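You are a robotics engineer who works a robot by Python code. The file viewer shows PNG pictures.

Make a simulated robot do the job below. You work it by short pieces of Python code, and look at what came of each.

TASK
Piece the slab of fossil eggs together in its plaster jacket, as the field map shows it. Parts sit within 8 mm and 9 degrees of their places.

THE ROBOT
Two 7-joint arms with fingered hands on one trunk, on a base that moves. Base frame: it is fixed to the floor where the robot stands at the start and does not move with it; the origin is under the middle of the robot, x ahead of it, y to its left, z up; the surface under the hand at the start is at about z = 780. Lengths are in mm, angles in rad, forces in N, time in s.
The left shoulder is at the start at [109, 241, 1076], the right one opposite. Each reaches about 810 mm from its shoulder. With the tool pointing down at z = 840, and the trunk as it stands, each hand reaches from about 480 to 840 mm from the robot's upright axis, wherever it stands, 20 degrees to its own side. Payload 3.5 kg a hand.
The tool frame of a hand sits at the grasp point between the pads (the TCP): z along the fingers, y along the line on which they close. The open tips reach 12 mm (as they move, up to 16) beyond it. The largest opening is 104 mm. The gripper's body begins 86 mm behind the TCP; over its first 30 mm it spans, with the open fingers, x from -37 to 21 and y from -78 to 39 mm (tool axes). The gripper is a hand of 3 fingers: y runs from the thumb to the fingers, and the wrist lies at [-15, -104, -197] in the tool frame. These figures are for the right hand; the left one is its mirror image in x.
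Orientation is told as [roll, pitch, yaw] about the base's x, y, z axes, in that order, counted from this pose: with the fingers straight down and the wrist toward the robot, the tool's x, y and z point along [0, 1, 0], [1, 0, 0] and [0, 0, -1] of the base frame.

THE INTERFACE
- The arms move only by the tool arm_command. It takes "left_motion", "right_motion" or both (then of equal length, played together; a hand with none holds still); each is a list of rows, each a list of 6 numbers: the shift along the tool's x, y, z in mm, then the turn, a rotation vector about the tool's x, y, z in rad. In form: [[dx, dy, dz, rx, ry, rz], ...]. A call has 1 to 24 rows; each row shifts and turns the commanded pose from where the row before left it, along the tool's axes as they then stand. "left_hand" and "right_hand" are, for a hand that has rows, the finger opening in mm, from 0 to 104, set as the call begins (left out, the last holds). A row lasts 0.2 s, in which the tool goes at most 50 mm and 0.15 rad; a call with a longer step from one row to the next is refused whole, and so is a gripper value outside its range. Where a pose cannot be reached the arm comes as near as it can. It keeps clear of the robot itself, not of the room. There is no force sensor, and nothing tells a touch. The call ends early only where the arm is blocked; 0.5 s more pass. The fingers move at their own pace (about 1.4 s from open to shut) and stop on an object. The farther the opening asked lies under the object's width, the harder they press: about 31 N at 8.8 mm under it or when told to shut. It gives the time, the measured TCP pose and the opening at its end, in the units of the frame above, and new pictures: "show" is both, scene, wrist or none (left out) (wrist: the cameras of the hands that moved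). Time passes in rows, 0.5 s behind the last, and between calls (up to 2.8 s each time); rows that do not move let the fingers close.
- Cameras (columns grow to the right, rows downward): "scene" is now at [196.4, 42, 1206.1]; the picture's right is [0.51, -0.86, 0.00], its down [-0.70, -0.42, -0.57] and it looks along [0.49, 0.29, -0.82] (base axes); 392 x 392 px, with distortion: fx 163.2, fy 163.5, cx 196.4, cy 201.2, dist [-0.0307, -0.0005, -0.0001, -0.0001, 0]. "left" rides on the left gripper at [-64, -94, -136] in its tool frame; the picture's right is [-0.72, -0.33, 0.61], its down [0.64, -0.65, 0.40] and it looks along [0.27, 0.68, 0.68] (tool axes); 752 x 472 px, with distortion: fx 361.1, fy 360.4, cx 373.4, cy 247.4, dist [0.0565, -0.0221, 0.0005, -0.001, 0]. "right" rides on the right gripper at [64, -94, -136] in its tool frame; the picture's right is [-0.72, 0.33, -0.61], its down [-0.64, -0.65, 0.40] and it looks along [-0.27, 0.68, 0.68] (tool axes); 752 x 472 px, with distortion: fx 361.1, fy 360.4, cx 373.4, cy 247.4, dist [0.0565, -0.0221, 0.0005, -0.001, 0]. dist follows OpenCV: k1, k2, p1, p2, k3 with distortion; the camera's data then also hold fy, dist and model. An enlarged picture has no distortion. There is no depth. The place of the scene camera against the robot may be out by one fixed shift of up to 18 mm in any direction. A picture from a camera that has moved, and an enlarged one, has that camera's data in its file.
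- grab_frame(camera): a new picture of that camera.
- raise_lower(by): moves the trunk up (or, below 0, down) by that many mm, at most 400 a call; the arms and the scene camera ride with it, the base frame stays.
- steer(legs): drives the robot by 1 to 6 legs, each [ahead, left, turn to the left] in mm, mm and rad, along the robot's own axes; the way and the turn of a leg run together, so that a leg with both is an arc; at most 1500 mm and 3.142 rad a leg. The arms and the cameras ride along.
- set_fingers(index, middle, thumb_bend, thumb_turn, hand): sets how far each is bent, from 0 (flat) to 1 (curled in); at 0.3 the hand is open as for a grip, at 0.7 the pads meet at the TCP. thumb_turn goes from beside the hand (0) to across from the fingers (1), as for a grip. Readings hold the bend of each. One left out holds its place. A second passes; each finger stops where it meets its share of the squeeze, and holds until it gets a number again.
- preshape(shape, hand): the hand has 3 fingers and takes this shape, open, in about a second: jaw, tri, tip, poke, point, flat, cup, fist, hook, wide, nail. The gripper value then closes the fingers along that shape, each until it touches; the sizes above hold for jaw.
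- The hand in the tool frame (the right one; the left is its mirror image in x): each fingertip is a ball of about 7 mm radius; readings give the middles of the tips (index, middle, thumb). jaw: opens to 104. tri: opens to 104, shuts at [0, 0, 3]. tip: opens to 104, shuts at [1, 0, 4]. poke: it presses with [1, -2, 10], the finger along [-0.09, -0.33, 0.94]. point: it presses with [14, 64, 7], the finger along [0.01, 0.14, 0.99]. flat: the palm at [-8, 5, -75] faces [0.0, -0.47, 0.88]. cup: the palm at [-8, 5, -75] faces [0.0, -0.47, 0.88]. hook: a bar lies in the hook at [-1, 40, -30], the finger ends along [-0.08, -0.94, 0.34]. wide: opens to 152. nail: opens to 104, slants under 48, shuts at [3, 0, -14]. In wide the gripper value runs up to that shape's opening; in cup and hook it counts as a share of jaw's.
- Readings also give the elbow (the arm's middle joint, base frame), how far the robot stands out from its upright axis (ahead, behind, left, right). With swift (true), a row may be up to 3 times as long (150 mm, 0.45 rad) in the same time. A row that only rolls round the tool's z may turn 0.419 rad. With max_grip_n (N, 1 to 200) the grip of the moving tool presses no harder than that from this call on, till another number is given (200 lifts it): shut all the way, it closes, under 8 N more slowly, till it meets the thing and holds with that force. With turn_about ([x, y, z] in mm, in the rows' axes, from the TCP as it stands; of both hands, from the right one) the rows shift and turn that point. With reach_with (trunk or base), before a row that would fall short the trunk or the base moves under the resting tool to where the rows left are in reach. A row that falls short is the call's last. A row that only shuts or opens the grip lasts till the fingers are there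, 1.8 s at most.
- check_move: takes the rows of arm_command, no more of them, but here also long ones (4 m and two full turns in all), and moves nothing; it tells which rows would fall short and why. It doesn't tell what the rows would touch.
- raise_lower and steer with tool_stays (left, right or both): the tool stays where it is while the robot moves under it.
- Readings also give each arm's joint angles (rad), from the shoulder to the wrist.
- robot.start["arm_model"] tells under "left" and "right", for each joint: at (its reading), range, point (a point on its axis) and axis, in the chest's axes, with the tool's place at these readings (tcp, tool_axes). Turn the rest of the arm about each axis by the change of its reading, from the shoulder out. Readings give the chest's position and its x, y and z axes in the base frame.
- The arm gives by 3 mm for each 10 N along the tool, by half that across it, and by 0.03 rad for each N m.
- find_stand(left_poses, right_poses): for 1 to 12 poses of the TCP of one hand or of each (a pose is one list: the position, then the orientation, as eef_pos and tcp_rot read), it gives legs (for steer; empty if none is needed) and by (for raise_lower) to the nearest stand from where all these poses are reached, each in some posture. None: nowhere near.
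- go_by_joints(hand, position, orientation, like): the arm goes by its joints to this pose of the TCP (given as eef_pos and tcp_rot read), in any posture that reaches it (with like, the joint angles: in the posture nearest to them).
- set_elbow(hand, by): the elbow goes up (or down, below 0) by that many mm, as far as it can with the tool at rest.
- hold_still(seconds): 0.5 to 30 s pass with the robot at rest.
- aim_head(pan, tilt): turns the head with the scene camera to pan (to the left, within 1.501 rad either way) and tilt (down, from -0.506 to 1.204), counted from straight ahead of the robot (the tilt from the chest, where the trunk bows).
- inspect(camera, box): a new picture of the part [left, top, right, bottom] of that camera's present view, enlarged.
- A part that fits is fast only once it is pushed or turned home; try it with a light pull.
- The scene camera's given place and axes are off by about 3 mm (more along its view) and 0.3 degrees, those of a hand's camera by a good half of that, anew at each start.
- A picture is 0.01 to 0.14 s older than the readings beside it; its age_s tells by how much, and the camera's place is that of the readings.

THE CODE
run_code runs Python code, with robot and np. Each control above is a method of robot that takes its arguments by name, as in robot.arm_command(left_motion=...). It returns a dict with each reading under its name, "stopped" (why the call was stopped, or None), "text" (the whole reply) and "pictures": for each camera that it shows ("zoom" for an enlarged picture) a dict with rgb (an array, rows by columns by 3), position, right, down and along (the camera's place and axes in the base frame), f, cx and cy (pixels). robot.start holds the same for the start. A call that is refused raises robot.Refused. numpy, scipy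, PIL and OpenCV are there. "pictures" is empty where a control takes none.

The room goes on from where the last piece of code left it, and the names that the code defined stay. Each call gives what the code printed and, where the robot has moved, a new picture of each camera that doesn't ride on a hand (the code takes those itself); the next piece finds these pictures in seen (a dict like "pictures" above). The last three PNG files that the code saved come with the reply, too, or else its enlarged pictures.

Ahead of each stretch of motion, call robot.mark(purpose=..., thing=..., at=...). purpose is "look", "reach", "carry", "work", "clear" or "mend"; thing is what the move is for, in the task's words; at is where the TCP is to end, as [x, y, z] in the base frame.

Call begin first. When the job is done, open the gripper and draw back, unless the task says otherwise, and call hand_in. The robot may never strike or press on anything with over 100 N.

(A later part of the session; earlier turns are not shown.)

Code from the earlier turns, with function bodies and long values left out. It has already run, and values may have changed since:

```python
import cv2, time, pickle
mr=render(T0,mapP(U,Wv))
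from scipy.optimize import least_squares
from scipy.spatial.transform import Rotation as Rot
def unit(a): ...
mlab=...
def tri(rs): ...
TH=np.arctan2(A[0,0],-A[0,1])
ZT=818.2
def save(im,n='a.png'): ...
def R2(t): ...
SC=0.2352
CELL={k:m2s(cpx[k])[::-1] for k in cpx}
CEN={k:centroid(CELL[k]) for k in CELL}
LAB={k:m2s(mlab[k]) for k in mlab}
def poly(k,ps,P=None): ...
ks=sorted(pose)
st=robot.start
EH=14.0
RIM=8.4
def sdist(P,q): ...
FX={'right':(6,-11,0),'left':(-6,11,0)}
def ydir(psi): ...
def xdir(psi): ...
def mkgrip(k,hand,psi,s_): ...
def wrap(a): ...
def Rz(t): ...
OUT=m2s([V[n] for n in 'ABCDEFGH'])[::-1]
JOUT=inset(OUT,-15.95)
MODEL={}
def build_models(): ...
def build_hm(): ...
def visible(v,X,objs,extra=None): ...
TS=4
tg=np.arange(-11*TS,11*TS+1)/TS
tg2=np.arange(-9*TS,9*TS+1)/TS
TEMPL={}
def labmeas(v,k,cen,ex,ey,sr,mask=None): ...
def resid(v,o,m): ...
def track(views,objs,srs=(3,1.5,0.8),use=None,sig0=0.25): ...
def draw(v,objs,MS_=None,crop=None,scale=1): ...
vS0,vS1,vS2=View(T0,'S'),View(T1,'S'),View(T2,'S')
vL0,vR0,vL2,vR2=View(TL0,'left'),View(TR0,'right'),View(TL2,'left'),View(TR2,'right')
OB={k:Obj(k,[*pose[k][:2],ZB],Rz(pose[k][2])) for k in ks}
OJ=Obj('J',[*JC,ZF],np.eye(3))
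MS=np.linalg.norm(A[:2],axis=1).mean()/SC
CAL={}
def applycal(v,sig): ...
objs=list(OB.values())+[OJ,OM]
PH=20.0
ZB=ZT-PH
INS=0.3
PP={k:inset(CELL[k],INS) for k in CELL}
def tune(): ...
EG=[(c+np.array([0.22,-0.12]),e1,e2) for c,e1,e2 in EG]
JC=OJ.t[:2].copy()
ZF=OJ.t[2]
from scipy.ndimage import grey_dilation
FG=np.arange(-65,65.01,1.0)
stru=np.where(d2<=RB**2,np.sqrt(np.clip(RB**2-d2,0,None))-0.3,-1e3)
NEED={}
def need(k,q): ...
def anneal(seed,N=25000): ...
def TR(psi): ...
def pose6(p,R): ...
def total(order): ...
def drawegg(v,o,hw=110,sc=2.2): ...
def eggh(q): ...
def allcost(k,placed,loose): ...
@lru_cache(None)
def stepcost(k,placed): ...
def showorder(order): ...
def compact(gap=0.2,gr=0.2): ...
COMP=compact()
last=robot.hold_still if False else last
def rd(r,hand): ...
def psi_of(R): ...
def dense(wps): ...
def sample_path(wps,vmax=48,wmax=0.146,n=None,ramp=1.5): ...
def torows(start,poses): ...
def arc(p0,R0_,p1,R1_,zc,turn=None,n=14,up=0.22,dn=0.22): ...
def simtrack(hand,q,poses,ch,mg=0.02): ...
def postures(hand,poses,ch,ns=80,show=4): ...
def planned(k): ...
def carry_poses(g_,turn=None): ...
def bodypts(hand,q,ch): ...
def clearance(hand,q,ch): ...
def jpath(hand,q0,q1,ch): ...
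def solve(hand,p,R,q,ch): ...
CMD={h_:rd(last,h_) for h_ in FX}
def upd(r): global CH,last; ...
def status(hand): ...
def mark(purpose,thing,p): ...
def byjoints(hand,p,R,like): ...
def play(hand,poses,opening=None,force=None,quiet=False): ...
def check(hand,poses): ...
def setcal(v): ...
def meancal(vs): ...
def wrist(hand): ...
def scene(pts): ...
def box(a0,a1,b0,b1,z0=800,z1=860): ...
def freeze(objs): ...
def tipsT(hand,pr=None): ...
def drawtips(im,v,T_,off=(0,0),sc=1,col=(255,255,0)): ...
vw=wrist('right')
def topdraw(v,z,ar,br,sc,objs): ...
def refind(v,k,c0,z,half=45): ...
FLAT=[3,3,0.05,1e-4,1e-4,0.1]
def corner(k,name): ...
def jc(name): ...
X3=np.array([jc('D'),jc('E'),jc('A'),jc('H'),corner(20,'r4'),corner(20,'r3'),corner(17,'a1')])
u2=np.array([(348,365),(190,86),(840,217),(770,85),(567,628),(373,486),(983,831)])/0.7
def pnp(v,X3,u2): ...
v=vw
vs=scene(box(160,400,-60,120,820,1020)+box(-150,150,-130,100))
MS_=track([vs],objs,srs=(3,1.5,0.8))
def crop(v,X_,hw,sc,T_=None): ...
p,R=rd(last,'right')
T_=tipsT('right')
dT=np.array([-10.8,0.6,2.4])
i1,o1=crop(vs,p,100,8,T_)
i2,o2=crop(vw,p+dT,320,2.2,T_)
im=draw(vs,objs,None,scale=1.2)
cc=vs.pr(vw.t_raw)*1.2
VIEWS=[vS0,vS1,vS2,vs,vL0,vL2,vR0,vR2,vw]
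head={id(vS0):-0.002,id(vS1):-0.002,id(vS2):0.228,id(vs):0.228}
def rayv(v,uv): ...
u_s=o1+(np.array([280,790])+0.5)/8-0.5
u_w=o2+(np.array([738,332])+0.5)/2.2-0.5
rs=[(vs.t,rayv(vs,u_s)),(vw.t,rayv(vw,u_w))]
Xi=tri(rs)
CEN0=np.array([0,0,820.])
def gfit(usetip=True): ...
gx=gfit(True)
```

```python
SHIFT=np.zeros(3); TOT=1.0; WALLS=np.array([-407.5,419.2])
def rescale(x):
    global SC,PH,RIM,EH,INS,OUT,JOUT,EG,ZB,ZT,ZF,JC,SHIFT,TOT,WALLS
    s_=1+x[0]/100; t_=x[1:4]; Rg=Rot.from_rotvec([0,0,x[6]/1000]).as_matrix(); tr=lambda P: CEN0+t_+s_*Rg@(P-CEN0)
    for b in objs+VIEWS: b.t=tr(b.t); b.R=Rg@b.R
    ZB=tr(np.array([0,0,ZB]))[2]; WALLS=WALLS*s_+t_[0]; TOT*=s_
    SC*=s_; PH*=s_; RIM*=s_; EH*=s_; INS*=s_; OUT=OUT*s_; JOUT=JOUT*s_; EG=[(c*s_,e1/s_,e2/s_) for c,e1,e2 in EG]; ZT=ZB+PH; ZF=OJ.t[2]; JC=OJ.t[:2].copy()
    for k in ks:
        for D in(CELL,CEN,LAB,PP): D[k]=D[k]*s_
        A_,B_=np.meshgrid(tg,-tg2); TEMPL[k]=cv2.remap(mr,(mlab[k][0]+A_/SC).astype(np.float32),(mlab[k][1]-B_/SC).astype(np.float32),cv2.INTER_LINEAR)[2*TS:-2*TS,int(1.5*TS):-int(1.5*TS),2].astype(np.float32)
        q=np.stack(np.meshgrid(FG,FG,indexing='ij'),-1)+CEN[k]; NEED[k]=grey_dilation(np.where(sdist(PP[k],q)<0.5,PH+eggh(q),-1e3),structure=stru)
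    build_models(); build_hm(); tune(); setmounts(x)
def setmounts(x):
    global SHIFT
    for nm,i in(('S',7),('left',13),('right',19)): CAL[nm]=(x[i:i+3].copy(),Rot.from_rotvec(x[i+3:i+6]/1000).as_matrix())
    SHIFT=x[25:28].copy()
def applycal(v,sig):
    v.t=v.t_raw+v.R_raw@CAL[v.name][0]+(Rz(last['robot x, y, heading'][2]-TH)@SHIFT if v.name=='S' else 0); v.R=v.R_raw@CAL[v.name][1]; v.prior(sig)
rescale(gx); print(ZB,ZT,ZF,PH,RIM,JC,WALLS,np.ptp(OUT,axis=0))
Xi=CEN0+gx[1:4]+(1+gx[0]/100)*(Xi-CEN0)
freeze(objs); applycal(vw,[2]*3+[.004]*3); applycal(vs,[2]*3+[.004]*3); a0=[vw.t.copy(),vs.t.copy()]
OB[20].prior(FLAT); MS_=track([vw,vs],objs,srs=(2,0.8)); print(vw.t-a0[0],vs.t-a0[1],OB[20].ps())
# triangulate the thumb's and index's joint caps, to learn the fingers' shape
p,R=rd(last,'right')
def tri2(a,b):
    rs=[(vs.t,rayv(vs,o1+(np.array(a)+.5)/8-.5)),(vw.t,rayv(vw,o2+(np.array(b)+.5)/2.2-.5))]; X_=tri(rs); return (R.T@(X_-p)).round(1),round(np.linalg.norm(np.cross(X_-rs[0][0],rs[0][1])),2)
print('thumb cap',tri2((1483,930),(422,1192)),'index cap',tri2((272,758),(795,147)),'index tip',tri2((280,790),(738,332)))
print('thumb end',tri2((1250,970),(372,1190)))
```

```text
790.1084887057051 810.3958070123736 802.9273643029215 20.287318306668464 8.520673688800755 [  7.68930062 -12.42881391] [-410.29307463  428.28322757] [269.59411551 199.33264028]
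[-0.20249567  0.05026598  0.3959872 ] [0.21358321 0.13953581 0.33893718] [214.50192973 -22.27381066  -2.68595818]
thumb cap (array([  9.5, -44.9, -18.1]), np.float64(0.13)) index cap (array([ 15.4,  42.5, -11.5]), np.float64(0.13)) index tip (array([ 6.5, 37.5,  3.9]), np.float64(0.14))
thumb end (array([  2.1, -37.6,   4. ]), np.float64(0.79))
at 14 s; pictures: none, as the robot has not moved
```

```python
PLACED=[]; CDEP=3.6
def choose(k,hand,psi0,span=20,tilts=(0,),show=3,srange=16,devmax=16):
    pl=[j for j in PLACED]; lo=[j for j in ks if j not in PLACED and j!=k]; ps=OB[k].ps(); out=[]
    LP=[poly(j,OB[j].ps(),PP[j]) for j in lo if np.linalg.norm(OB[j].t[:2]-ps[:2])<130]+[JOUT+JC]
    for psi in np.radians(np.arange(psi0-span,psi0+span+.1,1.5)):
        for s_ in np.arange(-srange,srange+.1,1.):
            g_=mkgrip(k,hand,psi,s_)
            if not g_ or np.abs(g_['dev']).max()>devmax or g_['mg']<2: continue
            u=ydir(psi); x=xdir(psi); B=g_['balls']; sg=np.array([1,1,-1.])[:,None]
            Q=(np.vstack([B+sg*u*o_ for o_ in(0,3,6)])-CEN[k])@R2(ps[2]).T+ps[:2]
            room=min([sdist(P,Q).min() for P in LP]+[WALLS[1]-Q[:,0].max(),Q[:,0].min()-WALLS[0]])-7
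            hh=np.min([eggh(B-sg*u*7.5+x*d) for d in(-2.5,0,2.5)],0)+PH-CDEP
            nd=np.max([need(j,B+sg*u*o_) for o_ in(0,2,4) for j in pl]+[np.full(3,-1e3)],0)
            onrim=np.max([sdist(OUT,B+sg*u*o_) for o_ in(0,4)],0)>-4; nd=np.maximum(nd,np.where(onrim,RIM+8,9))
            for tl in np.radians(tilts):
                dz=(g_['w']+14)*np.tan(tl); zf=min(hh[:2].min(),hh[2]-dz)
                if tl==0: zf=min(zf,max(nd.max()-0,13.5)) if nd.max()<=zf else zf
                zt=zf+dz; d=max(0,nd[:2].max()-zf,nd[2]-zt); com=abs(s_+(FX[hand][0]+FX[hand][1])/2)
                c=np.hypot(np.abs(g_['dev']).max(),np.degrees(tl))/4+np.abs(g_['dev'][:2]).max()/12+max(0,7-g_['mg'])*0.6+max(0,com-3)*0.15+com*0.02+min(d,12)/10+max(0,d-12)*0.8+max(0,4-room)*2+1.5*(tl!=0)
                out.append((c,dict(g_,tilt=tl,zf=zf,zt=zt,drop=d,room=room)))
    out.sort(key=lambda x:x[0])
    for c,g_ in out[:show]: print('k%d %s psi %.1f pick %.0f s %.0f dev %s mg %.1f w %.1f tilt %.0f zf %.1f zt %.1f drop %.1f room %.1f cost %.1f'%(k,hand,np.degrees(g_['psi']),np.degrees(wrap(g_['psi']+ps[2])),g_['s'],g_['dev'].round(0),g_['mg'],g_['w'],np.degrees(g_['tilt']),g_['zf'],g_['zt'],g_['drop'],g_['room'],c))
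    return out[0][1]
TIPZ=3.7; TIPY=0.6
def grip_local(g_):
    """tool pose in the piece's frame"""
    R=TR(g_['psi'])@Rot.from_rotvec([g_['tilt'],0,0]).as_matrix()     # +tilt: fingers lower, thumb higher
    mid=np.r_[g_['tcp']-CEN[g_['k']],(g_['zf']+g_['zt'])/2]; return mid-R@np.array([0,TIPY,TIPZ]),R
def grip_at(g_,t_,R_): p,R=grip_local(g_); return t_+R_@p,R_@R
def target(k): return OJ.w(np.r_[CEN[k]+COMP[k],0]),OJ.R
CAMS={'left':[],'right':[]}
def notecam(v):
    p,R=rd(last,v.name); CAMS[v.name].append((R.T@(v.t-p),R.T@v.R))
def camtool(hand): return np.mean([c[0] for c in CAMS[hand]],0),Rot.from_matrix([c[1] for c in CAMS[hand]]).mean().as_matrix()
def tool_seen(v):
    c,Rc=camtool(v.name); R=v.R@Rc.T; return v.t-R@c,R
notecam(vw)
CAMS['right'].append((rd(st,'right')[1].T@(vR0.t-rd(st,'right')[0]),rd(st,'right')[1].T@vR0.R)); CAMS['left'].append((rd(st,'left')[1].T@(vL0.t-rd(st,'left')[0]),rd(st,'left')[1].T@vL0.R))
print([c[0].round(1) for c in CAMS['right']])
def look(hand,free=(),sig=FLAT,srs=(3,1.5,0.8),note=True):
    v=wrist(hand); freeze(objs)
    MS_=track([v],objs,srs=srs[:2],use=lambda v_,o:o.k not in free)
    for k in free: OB[k].prior(sig)
    MS_=track([v],objs,srs=srs)
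    if note: notecam(v)
    p,R=tool_seen(v); pr,Rr=rd(last,hand)
    print('seen tcp-read',(p-pr).round(1),(Rot.from_matrix(R@Rr.T).as_rotvec()*1000).round(0),'cam sd',v.sd[:3].round(2),' '.join('| %d: d%s n%d/%d'%(k,np.r_[OB[k].t-OB[k].t0,np.degrees(Rot.from_matrix(OB[k].R@OB[k].R0.T).as_rotvec())].round(1),(np.abs(resid(v,OB[k],MS_[v,OB[k]])[0])<.35).sum(),len(MS_[v,OB[k]])) for k in free))
    return v,MS_
def shot(v,MS_,name='a.png',hw=420,c=None,sc=1):
    p,R=tool_seen(v); im=drawtips(draw(v,objs,MS_),v,tipsT(v.name,(p,R))); c=v.pr(p+[0,0,-12] if c is None else c).astype(int)
    im=im[max(0,c[1]-hw):c[1]+hw,max(0,c[0]-int(1.3*hw)):c[0]+hw]; save(im if sc==1 else cv2.resize(im,None,fx=sc,fy=sc,interpolation=cv2.INTER_AREA),name)
g_=choose(20,'right',-129); pg,Rg=grip_at(g_,OB[20].t,OB[20].R); pt,Rt=grip_at(g_,*target(20)); print(pg,pt)
hov=(pg+[0,0,36],Rg)
print(check('right',[hov,(pg,Rg)]+sample_path(arc(pg,Rg,pt,Rt,865))))
mark('reach','piece 20',pg)
play('right',sample_path([CMD['right'],hov],vmax=25))
v,MS_=look('right',[20]); shot(v,MS_)
```

```text
[array([  61.1,  -90.1, -133.1]), array([  60.2,  -89.2, -132.2])]
k20 right psi -131.0 pick 75 s 2 dev [-1. -1.  2.] mg 10.1 w 47.0 tilt 0 zf 16.5 zt 16.5 drop 0.0 room 15.1 cost 0.7
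k20 right psi -131.0 pick 75 s 3 dev [-1. -1.  2.] mg 9.1 w 47.0 tilt 0 zf 16.5 zt 16.5 drop 0.0 room 14.8 cost 0.7
k20 right psi -131.0 pick 75 s 1 dev [-1. -1.  2.] mg 11.1 w 46.9 tilt 0 zf 16.5 zt 16.5 drop 0.0 room 15.4 cost 0.7
[218.14732417 -25.31286698 810.30719861] [ 99.2009531  -69.26173593 823.13704265]
every row is in reach
NOTE {"right joints allow a turn about the tool's z of": [0.175, -5.585]}
right t=15.0 tcp [218.  -25.9 847.2] psi 74.8 lag [-0.2 -0.6  0.9] [ 1. -2. -6.] w 63.5 tips [[5.3, 37.9, 3.5], [-11.4, 38.3, 4.7], [-0.5, -39.0, 2.8]] q [ 1.77  1.21 -2.19  1.92 -1.13  0.56  2.13]
seen tcp-read [-0.3  0.7 -0.2] [0. 2. 1.] cam sd [0.06 0.07 0.09] | 20: d[ 1.6  1.9 -0.   0.  -0.  -0.3] n38/41
at 15 s; pictures: scene, a.png
```

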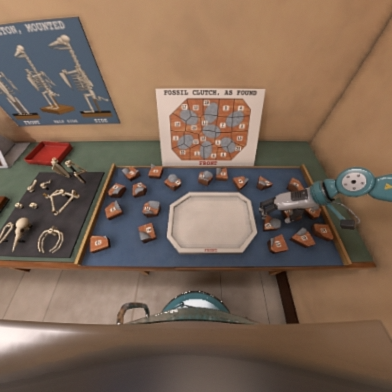

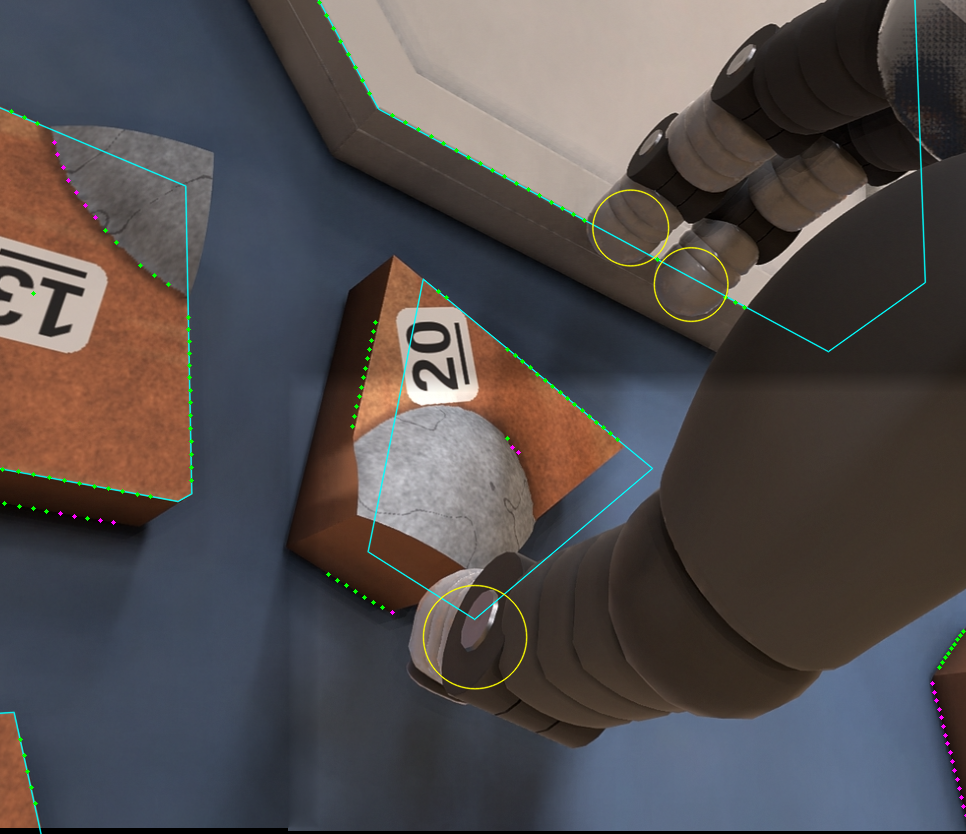

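```python
print('before',[214.5,-22.27,-2.686])
refind(v,20,(205,-35),ZT,30); freeze(objs); OB[20].prior(FLAT); MS_=track([v],objs,srs=(1.5,0.8)); print(OB[20].ps()); shot(v,MS_)
vs2=scene(box(140,300,-130,60)); freeze(objs); MS2=track([vs2],objs,srs=(2,0.8)); save(topdraw(vs2,ZT,(140,320),(-140,60),5,objs),'b.png')
```

```text
before [214.5, -22.27, -2.686]
refound 20 0.92 [213.81 -27.46  -2.67]
[213.98300931 -27.53908821  -2.6914076 ]
at 15 s; pictures: a.png, b.png
```

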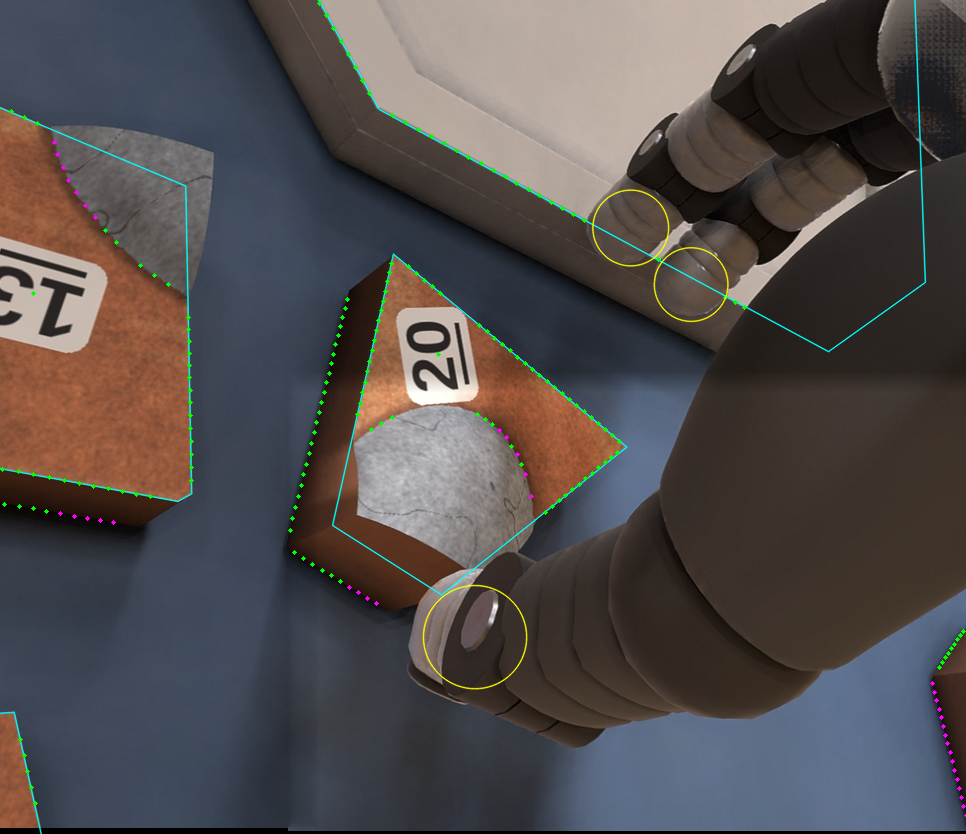

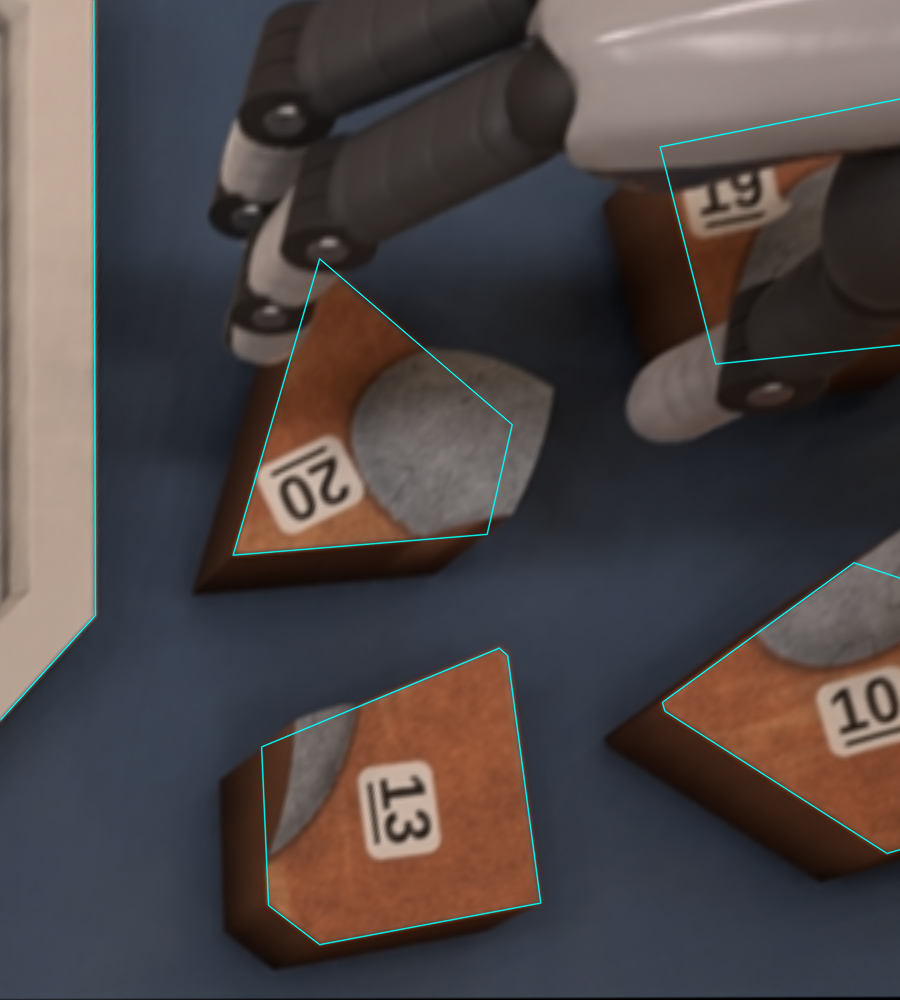

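```python
def lagof(v):
    p,R=tool_seen(v); c=CMD[v.name]; return p-c[0],R@c[1].T
def aimed(lag,p,R): return (p-lag[0],lag[1].T@R)
lag=lagof(v); pg,Rg=grip_at(g_,OB[20].t,OB[20].R); e=aimed(lag,pg,Rg)
mark('reach','piece 20',pg)
play('right',sample_path([CMD['right'],(e[0]+[0,0,24],e[1]),e],vmax=14))
v,MS_=look('right',[20]); shot(v,MS_)
p,R=tool_seen(v); pg,Rg=grip_at(g_,OB[20].t,OB[20].R); print('off',(p-pg).round(1),'tips over foot',(tipsT('right',(p,R))[:,2]-ZB).round(1))
```

```text
NOTE {"right joints allow a turn about the tool's z of": [0.175, -4.712]}
right t=16.2 tcp [217.5 -30.8 809.9] psi 74.8 lag [-0.6 -0.1  0.3] [ 3. -1. -5.] w 63.5 tips [[5.3, 37.9, 3.5], [-11.4, 38.3, 4.7], [-0.5, -39.0, 2.8]] q [ 1.65  1.17 -2.18  1.86 -1.1   0.48  2.05]
seen tcp-read [0.1 0.2 0.4] [-1.  0.  1.] cam sd [0.06 0.06 0.09] | 20: d[ 0.   0.  -0.  -0.  -0.  -0.1] n63/63
off [-0. -0. -0.] tips over foot [16.7 15.5 17.4]
at 16 s; pictures: scene, a.png
```

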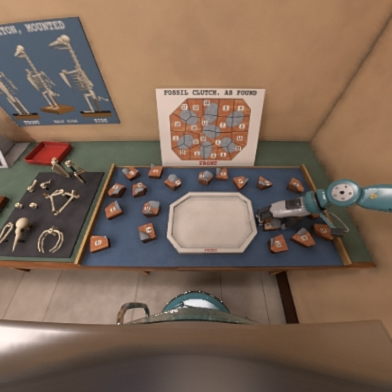

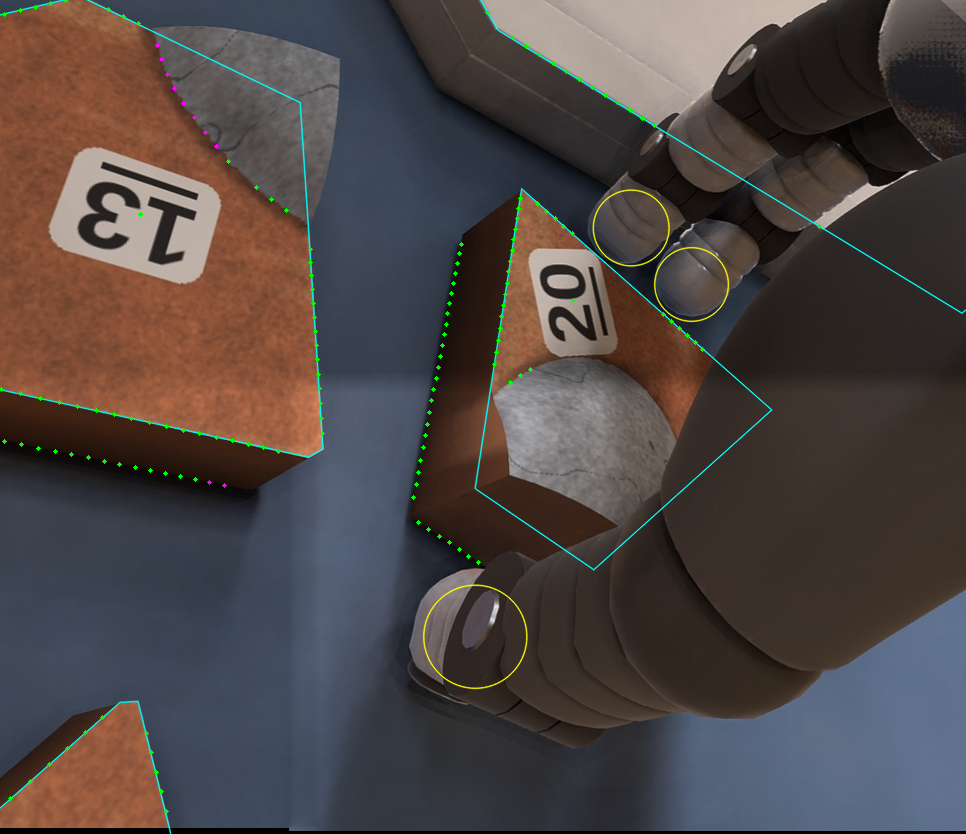

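```python
play('right',[CMD['right']],opening=0,force=12)
v,MS_=look('right',[20],sig=[3,3,0.5,0.01,0.01,0.1]); shot(v,MS_)
def inhand(v,k):
    p,R=tool_seen(v); return R.T@(OB[k].t-p),R.T@OB[k].R
def tipsin(v,k): return ((tipsT(v.name,tool_seen(v))-OB[k].t)@OB[k].R)
IH=inhand(v,20); T_=tipsin(v,20); print(T_.round(1),sdist(PP[20],T_[:,:2]+CEN[20]).round(1),last['right_bend'])
```

```text
NOTE {"right joints allow a turn about the tool's z of": [0.175, -4.712]}
right t=17.7 tcp [217.3 -31.2 809.3] psi 74.8 lag [-0.7 -0.6 -0.3] [ 3. -3. -5.] w 41.8 tips [[5.8, 27.1, 3.8], [-10.4, 27.1, 4.0], [-0.1, -29.1, 3.4]] q [ 1.65  1.17 -2.18  1.86 -1.1   0.48  2.05]
seen tcp-read [0.4 0.4 0.3] [-0.  2.  1.] cam sd [0.06 0.06 0.09] | 20: d[ 1.4 -0.6 -0.2 -0.3 -0.3  0.1] n52/56
[[ 23.2  -9.9  16. ]
 [ 12.6 -22.1  15.8]
 [-23.   22.5  16.1]] [4.1 4.4 5. ] [0.55, 0.55, 0.53, 1.0]
at 18 s; pictures: scene, a.png
```

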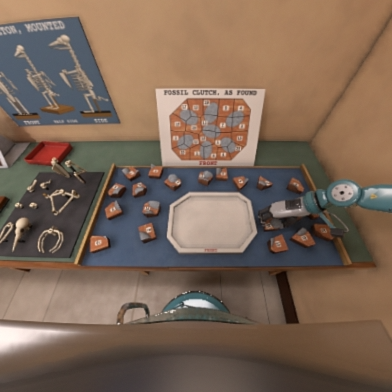

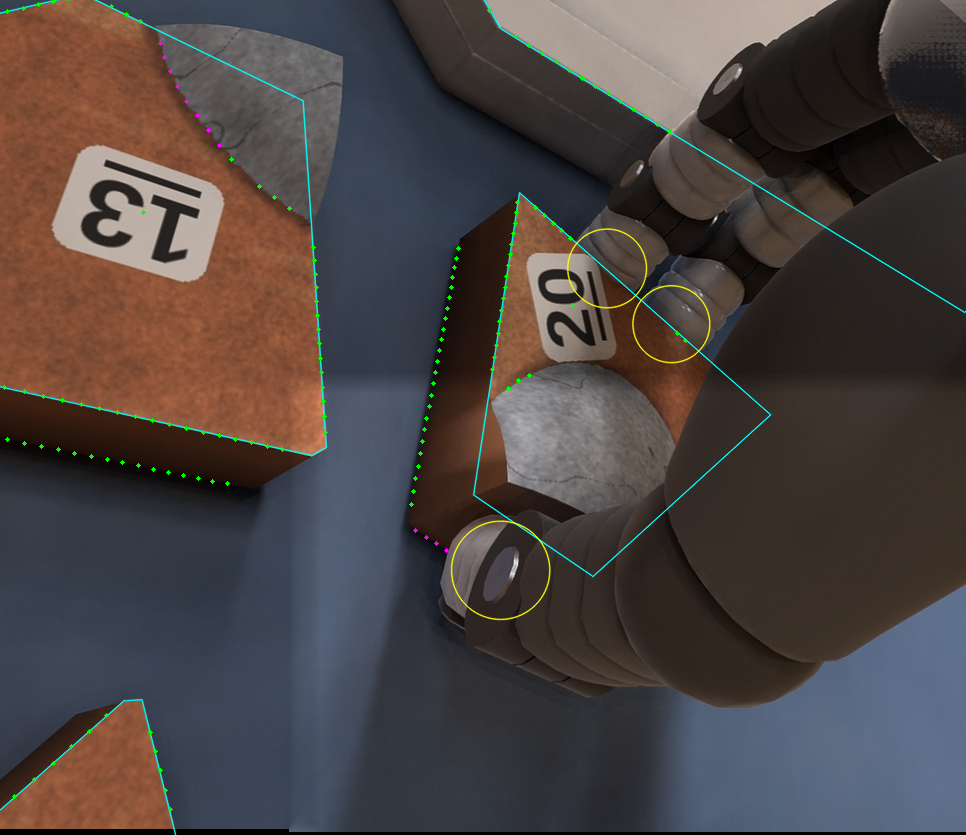

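```python
def tool_for(IH,t_,R_): R=R_@IH[1].T; return t_-R@IH[0],R
def follow(hand,k,IH):
    p,R=rd(last,hand); OB[k].t=p+R@IH[0]; OB[k].R=R@IH[1]
HELD=[1.5,1.5,1.5,0.03,0.03,0.03]
def lookheld(hand,k,IH,extra=(),sig=HELD,srs=(2,1.2,0.8)):
    v=wrist(hand); follow(hand,k,IH); freeze(objs)
    track([v],objs,srs=(3,1.5),use=lambda v_,o:o.k!=k and o.k not in extra)
    p,R=tool_seen(v); OB[k].t=p+R@IH[0]; OB[k].R=R@IH[1]; OB[k].prior(sig)
    for j in extra: OB[j].prior([1,1,0.05,1e-4,1e-4,0.03])
    MS_=track([v],objs,srs=srs); notecam(v); o=OB[k]; t_,R_=target(k)
    print('held %d: slip'%k,np.r_[o.t-o.t0,np.degrees(Rot.from_matrix(o.R@o.R0.T).as_rotvec())].round(1),'n%d/%d'%((np.abs(resid(v,o,MS_[v,o])[0])<.35).sum(),len(MS_[v,o])),'sd',o.sd[:3].round(2),np.degrees(o.sd[3:]).round(2),'| from target',(o.t-t_).round(1),np.degrees(Rot.from_matrix(o.R@R_.T).as_rotvec()).round(1),'cam sd',v.sd[:3].round(2))
    for j in extra: print('   nb',j,'moved',np.r_[(OB[j].t-OB[j].t0)[:2],np.degrees(wrap(OB[j].ps()[2]-np.arctan2(OB[j].R0[1,0],OB[j].R0[0,0])))].round(1),'n',len(MS_[v,OB[j]]))
    return v,MS_,inhand(v,k)
t_,R_=target(20); off=np.array([-2.2,2.0,14]); e=tool_for(IH,t_+off,R_)
mark('carry','piece 20',tool_for(IH,t_,R_)[0])
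P=sample_path(arc(*CMD['right'],*e,862)); print(len(P),check('right',P))
play('right',P)
v,MS_,IH=lookheld('right',20,IH); shot(v,MS_)
```

```text
22 every row is in reach
NOTE {"right joints allow a turn about the tool's z of": [2.443, -2.443]}
right t=22.5 tcp [ 98.2 -66.9 837.3] psi -131.0 lag [0.2 1.  0.8] [-3. -3.  0.] w 41.1 tips [[5.8, 27.1, 3.8], [-10.4, 27.1, 4.0], [-0.1, -29.1, 3.4]] q [ 1.64  0.28 -2.05  1.68 -1.35  1.64  0.52]
held 20: slip [-0.3  0.4 -0.   1.   0.2 -0.7] n45/45 sd [0.48 0.59 0.79] [0.58 0.9  0.61] | from target [-2.9  2.9 13.9] [ 0.9  0.  -0.5] cam sd [0.15 0.38 0.22]
at 23 s; pictures: scene, a.png
```

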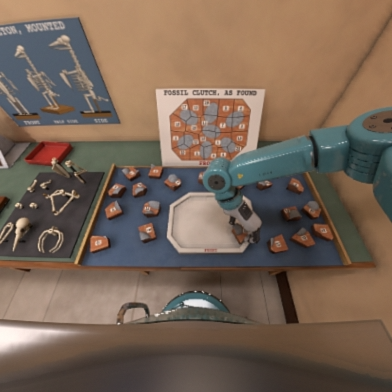

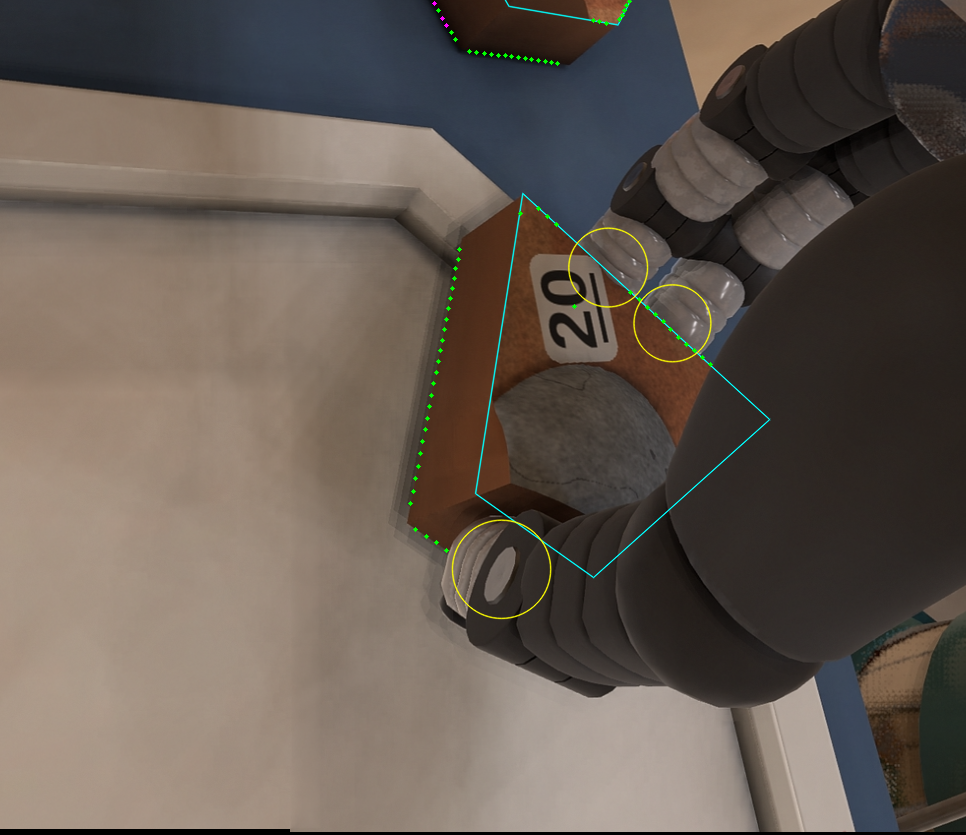

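```python
from scipy.ndimage import gaussian_filter1d as gf
def measure(v,o,objs,sr):
    out=[]
    if o.k=='M':
        for k in ks:
            p=np.r_[LAB0M[k],0]; X_=o.w(p)
            if ((X_-v.t)@v.R)[2]<50: continue
            m=labmeas(v,k,X_,o.R[:,0]*MS,o.R[:,1]*MS,max(sr,1.5))
            if m is not None: out+=[np.r_[p,1,0,m,2,5],np.r_[p,0,1,m,2,5]]
        return np.array(out).reshape(-1,9)
    M=MODEL[o.k]; X_=o.w(M[:,:3]); E=M[:,3:6]@o.R.T; N=M[:,6:9]@o.R.T; ty=M[:,9]
    dep=((X_-v.t)@v.R)[:,2]; uv=v.pr(X_); H,Wd=v.img.shape[:2]
    keep=(dep>40)&(uv[:,0]>0)&(uv[:,1]>0)&(uv[:,0]<Wd)&(uv[:,1]<H)
    keep&=(ty!=1)|(((v.t-X_)*N).sum(1)/np.linalg.norm(v.t-X_,axis=1)>0.15)
    if not keep.any(): return np.zeros((0,9))
    up=o.R[:,2]; off=np.where((ty==1)[:,None],N*0.8+up*0.3,np.where((ty==2)[:,None],up*0.5,up*0.3))
    i=np.nonzero(keep)[0]; i=i[visible(v,X_[i]+off[i],[x for x in objs if x.k!='M'])]
    if len(i):
        e=v.pr(X_[i]+E[i])-uv[i]; el=np.linalg.norm(e,axis=1); n_=np.c_[e[:,1],-e[:,0]]/el[:,None]; n_*=np.sign(((v.pr(X_[i]+N[i])-uv[i])*n_).sum(1))[:,None]
        ppm=v.f/dep[i]; st=0.125; g_=np.arange(-sr-1.5,sr+1.51,st); tt=np.linspace(-0.9,0.9,5)
        Q=uv[i][:,None,None]+n_[:,None,None]*(g_[None,:,None,None]*ppm[:,None,None,None])+e[:,None,None]*tt[None,None,:,None]
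        Q=Q.reshape(len(i),-1,2).astype(np.float32); C=cv2.remap(v.img,Q[...,0],Q[...,1],cv2.INTER_LINEAR).reshape(len(i),len(g_),5,3).astype(np.float32)
        valid=C.max(-1).min((1,2))>0; C=C.mean(2); t_=ty[i]
        sig=np.where((t_==1)[:,None],(C[...,0]-C[...,2])/(C.sum(-1)+30)*300,np.where((t_==3)[:,None],C.mean(-1),C[...,0]-C[...,2]))
        D=-gf(sig,2.0,axis=1,order=1)/st; wgt=np.exp(-0.5*(g_/sr)**2)*(np.abs(g_)<=sr); j=np.clip(np.argmax(D*wgt,1),9,len(g_)-10); ar=np.arange(len(i))
        for _ in range(3): j=np.clip(j+(D[ar,j+1]>D[ar,j])*1-((D[ar,j-1]>D[ar,j])&(D[ar,j+1]<=D[ar,j]))*1,9,len(g_)-10)
        d0,d1,d2=D[ar,j-1],D[ar,j],D[ar,j+1]; pos=g_[j]+st*np.clip(0.5*(d0-d2)/(d0-2*d1+d2-1e-9),-1,1)
        ci_=C[ar,j-8]; co=C[ar,j+8]; ok=valid&(d1>np.where(t_==1,12,np.maximum(7,0.13*sig[ar,j-8])))&(np.abs(pos)<sr)
        orange=(ci_[:,0]>1.25*ci_[:,1])&(ci_[:,0]>1.5*ci_[:,2])
        ok&=np.where(t_==3,(ci_.mean(1)>65)&(ci_[:,0]<1.5*ci_[:,2])&(ci_[:,0]>ci_[:,2]),np.where(t_==1,(ci_[:,0]>1.25*ci_[:,2])&(co[:,0]<1.6*co[:,2]),orange&(ci_[:,0]>55)))
        m=uv[i]+n_*(pos*ppm)[:,None]
        out+=list(np.c_[M[i,:3],n_,m,np.choose(t_.astype(int),[1,0.4,0.4,1]),t_][ok])
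    if o.k!='J':
        p=np.r_[LAB[o.k]-CEN[o.k],PH]; t_=TEMPL[o.k]
        A_,B_=np.meshgrid(np.linspace(-1,1,13)*(t_.shape[1]-1)/2/TS,-np.linspace(-1,1,11)*(t_.shape[0]-1)/2/TS)
        q=np.stack([A_+p[0],B_+p[1],np.full_like(A_,PH+0.4)],-1).reshape(-1,3)
        vis=(visible(v,o.w(q),[x for x in objs if x.k not in('M','J')])&(eggh(q[:,:2]+CEN[o.k])==0)).reshape(A_.shape)
        if vis.mean()>0.55:
            mask=None if vis.all() else (cv2.resize(vis.astype(np.float32),t_.shape[::-1])>0.95).astype(np.float32)
            m=labmeas(v,o.k,o.w(p),o.R[:,0],o.R[:,1],max(sr,1.5),mask)
            if m is not None: out+=[np.r_[p,1,0,m,2.5,4],np.r_[p,0,1,m,2.5,4]]
    return np.array(out).reshape(-1,9)
LAB0M={k:LAB[k]*MS for k in ks}
def jview(): 
    v=scene(box(-150,165,-130,105,803,850)); freeze(objs); return v
HELD=[0.7,0.7,0.7,0.012,0.012,0.012]
def lookheld(hand,k,IH,extra=(),sig=HELD,srs=(1.5,0.8),both=True):
    v=wrist(hand); vs=jview() if both else None; Vs=[v]+([vs] if both else []); follow(hand,k,IH); freeze(objs)
    track(Vs,objs,srs=(3,1.5),use=lambda v_,o:o.k!=k and o.k not in extra)
    p,R=tool_seen(v); OB[k].t=p+R@IH[0]; OB[k].R=R@IH[1]; OB[k].prior(sig)
    for j in extra: OB[j].prior([1,1,0.05,1e-4,1e-4,0.03])
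    MS_=track(Vs,objs,srs=srs); notecam(v); o=OB[k]; t_,R_=target(k)
    print('held %d: slip'%k,np.r_[o.t-o.t0,np.degrees(Rot.from_matrix(o.R@o.R0.T).as_rotvec())].round(1),' '.join('n%d/%d'%((np.abs(resid(x,o,MS_[x,o])[0])<.35).sum(),len(MS_[x,o])) for x in Vs),'sd',o.sd[:3].round(2),np.degrees(o.sd[3:]).round(2),'| from target',(o.t-t_).round(1),np.degrees(Rot.from_matrix(o.R@R_.T).as_rotvec()).round(1),'cam sd',v.sd[:3].round(2))
    for j in extra: print('   nb',j,'moved',np.r_[(OB[j].t-OB[j].t0)[:2],np.degrees(wrap(OB[j].ps()[2]-np.arctan2(OB[j].R0[1,0],OB[j].R0[0,0])))].round(1),'n',[len(MS_[x,OB[j]]) for x in Vs])
    shot(v,MS_,'a.png',sc=0.8)
    if both: save(draw(vs,objs,MS_,crop=(o.t+[0,0,15],330),scale=3.5),'b.png')
    return v,MS_,inhand(v,k)
v,MS_,IH=lookheld('right',20,IH)
```

```text
held 20: slip [-0.3  0.7  0.7  0.  -0.3  0.4] n56/59 n64/68 sd [0.16 0.18 0.2 ] [0.4  0.42 0.24] | from target [-3.2  3.5 14.6] [ 1.  -0.2 -0.2] cam sd [0.14 0.36 0.21]
at 23 s; pictures: a.png, b.png
```

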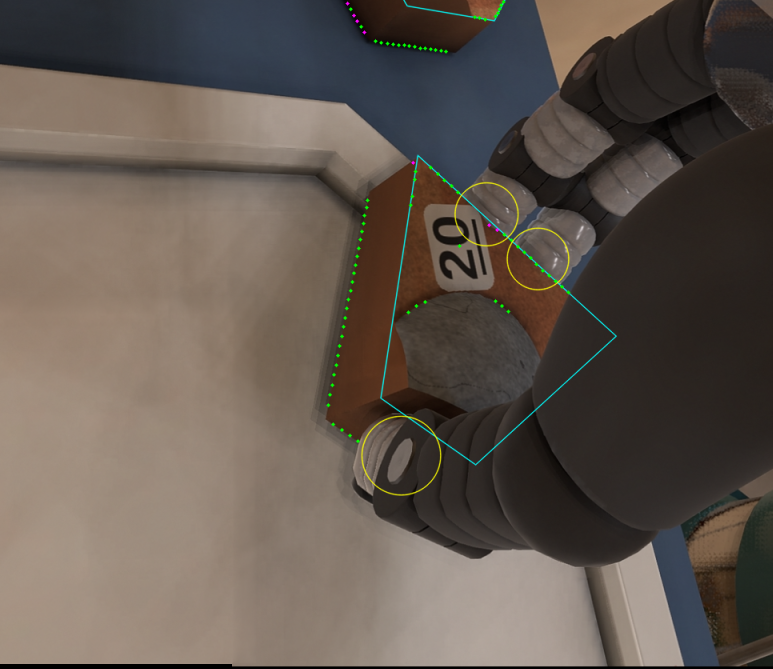

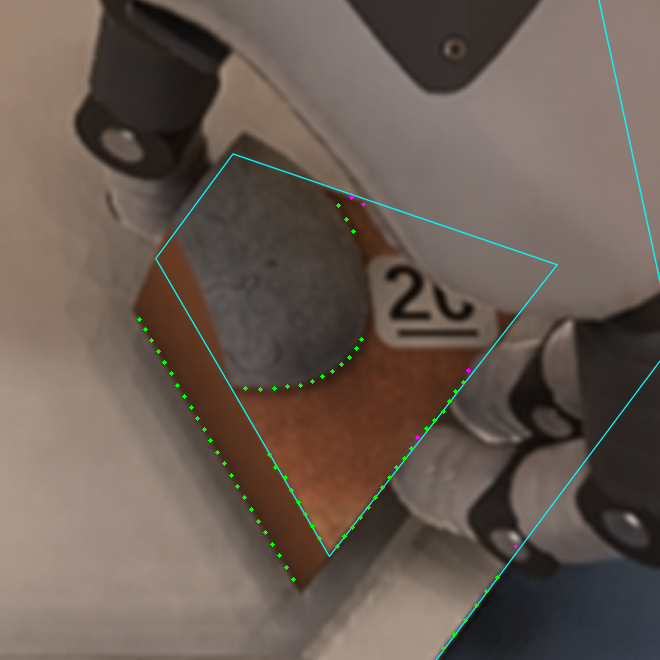

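```python
def cmd_for(hand,k,t_,R_):
    """command that takes piece k from its measured pose to (t_,R_)"""
    o=OB[k]; D=R_@o.R.T; p,R=CMD[hand]; return t_+D@(p-o.t),D@R
t_,R_=target(20)
W_=[CMD['right']]+[cmd_for('right',20,t_+d,R_) for d in([-1.2,1.1,7],[-0.6,0.6,2],[0,0,0.2])]
play('right',sample_path(W_,vmax=6,ramp=1))
v,MS_,IH=lookheld('right',20,IH)
```

```text
NOTE {"right joints allow a turn about the tool's z of": [2.443, -2.269]}
right t=23.7 tcp [ 99.9 -70.1 823.1] psi -130.9 lag [-1.3  1.   1. ] [ 2.  4. -1.] w 41.1 tips [[5.8, 27.1, 3.8], [-10.4, 27.1, 4.0], [-0.1, -29.1, 3.4]] q [ 1.61  0.28 -2.06  1.67 -1.36  1.62  0.5 ]
held 20: slip [-0.   0.3  0.2  0.1 -0.1 -0.2] n58/63 n55/72 sd [0.16 0.17 0.19] [0.39 0.41 0.22] | from target [-1.   0.   1.4] [ 0.5  0.2 -0.2] cam sd [0.17 0.36 0.28]
at 24 s; pictures: scene, a.png, b.png
```

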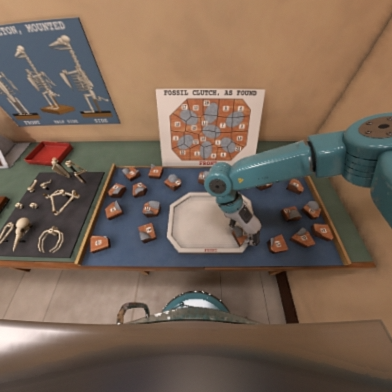

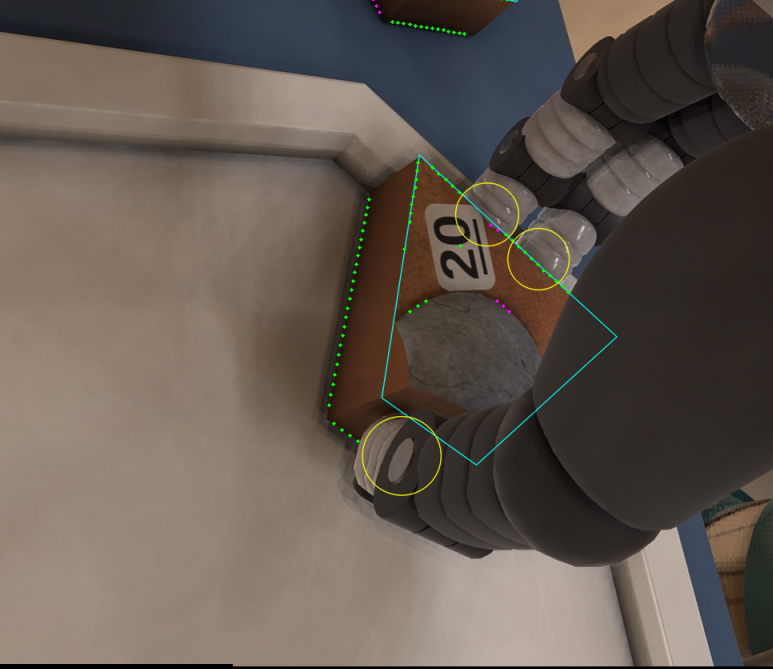

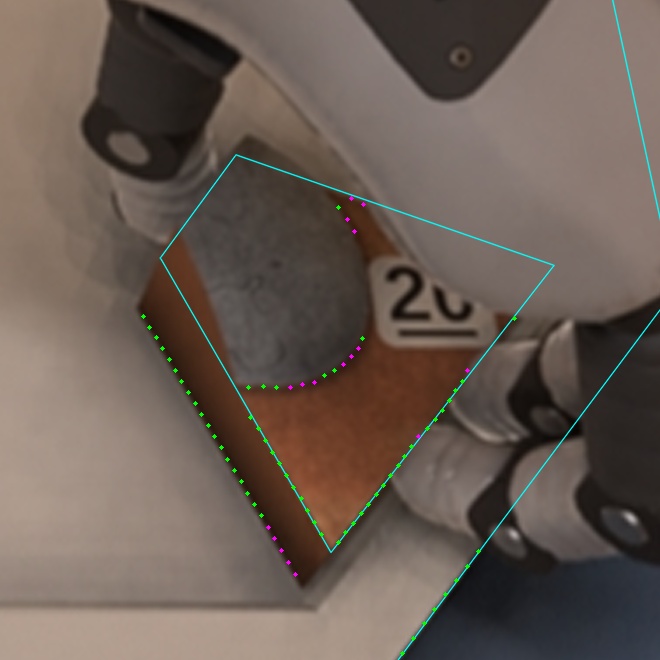

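```python
play('right',[cmd_for('right',20,t_+[0.3,0,0.0],R_)])
mark('clear','piece 20',CMD['right'][0]+[0,0,45])
play('right',[CMD['right']],opening=g_['w']+9)
play('right',sample_path([CMD['right'],(CMD['right'][0]+[0,0,45],CMD['right'][1])],vmax=25))
PLACED.append(20); OB[20].t=t_.copy(); OB[20].R=R_.copy()
def report(keys=None):
    print(' '.join('%d:(%.1f,%.1f,%.1f°)'%(k,*(OB[k].t-target(k)[0])[:2],np.degrees(wrap(OB[k].ps()[2]-OJ.ps()[2]))) for k in (keys or PLACED)))
def survey(hand=None,new=None,pic=True):
    vs=jview(); Vs=[vs]+([wrist(hand)] if hand else []); freeze(objs)
    track(Vs,objs,srs=(3,1.5),use=lambda v_,o:o.k not in PLACED)
    for k in PLACED: OB[k].t[2]=ZF; OB[k].R=Rz(OB[k].ps()[2]); OB[k].prior([1,1,0.05,1e-4,1e-4,0.03] if k==new else [.4,.4,0.05,1e-4,1e-4,0.012])
    MS_=track(Vs,objs,srs=(2,1.2,0.8)); report()
    if new:
        o=OB[new]; keep=(o.t.copy(),o.R.copy()); freeze(objs); o.prior([2,2,2,.05,.05,.05]); M2=track(Vs,objs,srs=(1.2,0.8))
        print('free fit of',new,(o.t-target(new)[0]).round(1),np.degrees(Rot.from_matrix(o.R@OJ.R.T).as_rotvec()).round(1),'sd',o.sd[:3].round(2),[len(M2[x,o]) for x in Vs]); o.t,o.R=keep
    if pic:
        save(topdraw(vs,ZF+PH,(-150,165),(-130,105),4,objs),'b.png')
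        if hand: shot(Vs[1],MS_,'a.png',c=OB[new or PLACED[-1]].t+[0,0,15],sc=0.8)
    return Vs,MS_
Vs,MS_=survey('right',20)
```

```text
NOTE {"right joints allow a turn about the tool's z of": [2.443, -2.269]}
right t=24.2 tcp [100.4 -69.9 822.8] psi -130.8 lag [-1.9  1.1  2.1] [ 4. -1. -3.] w 41.0 tips [[5.8, 27.1, 3.8], [-10.4, 27.1, 4.0], [-0.1, -29.1, 3.4]] q [ 1.61  0.28 -2.07  1.66 -1.36  1.63  0.49]
NOTE {"right joints allow a turn about the tool's z of": [2.443, -2.269]}
right t=25.8 tcp [100.7 -69.3 820.6] psi -130.8 lag [-1.7  1.7 -0.1] [ 4. -4. -2.] w 56.6 tips [[5.5, 36.2, 4.0], [-11.1, 36.4, 4.4], [-0.1, -36.6, 3.3]] q [ 1.61  0.28 -2.07  1.65 -1.36  1.63  0.49]
NOTE {"right joints allow a turn about the tool's z of": [2.618, -3.316]}
right t=26.7 tcp [101.9 -70.6 867.3] psi -130.8 lag [-0.5  0.4  1.6] [ 6.  1. -3.] w 56.2 tips [[5.6, 35.2, 4.2], [-11.3, 35.7, 4.0], [-0.1, -36.6, 3.3]] q [ 1.69  0.32 -2.02  1.74 -1.29  1.69  0.52]
20:(0.1,0.0,0.3°)
free fit of 20 [-0.3  0.1  1.1] [0.4 0.5 0.3] sd [0.15 0.12 0.16] [94, 100]
at 27 s; pictures: scene, b.png, a.png
```

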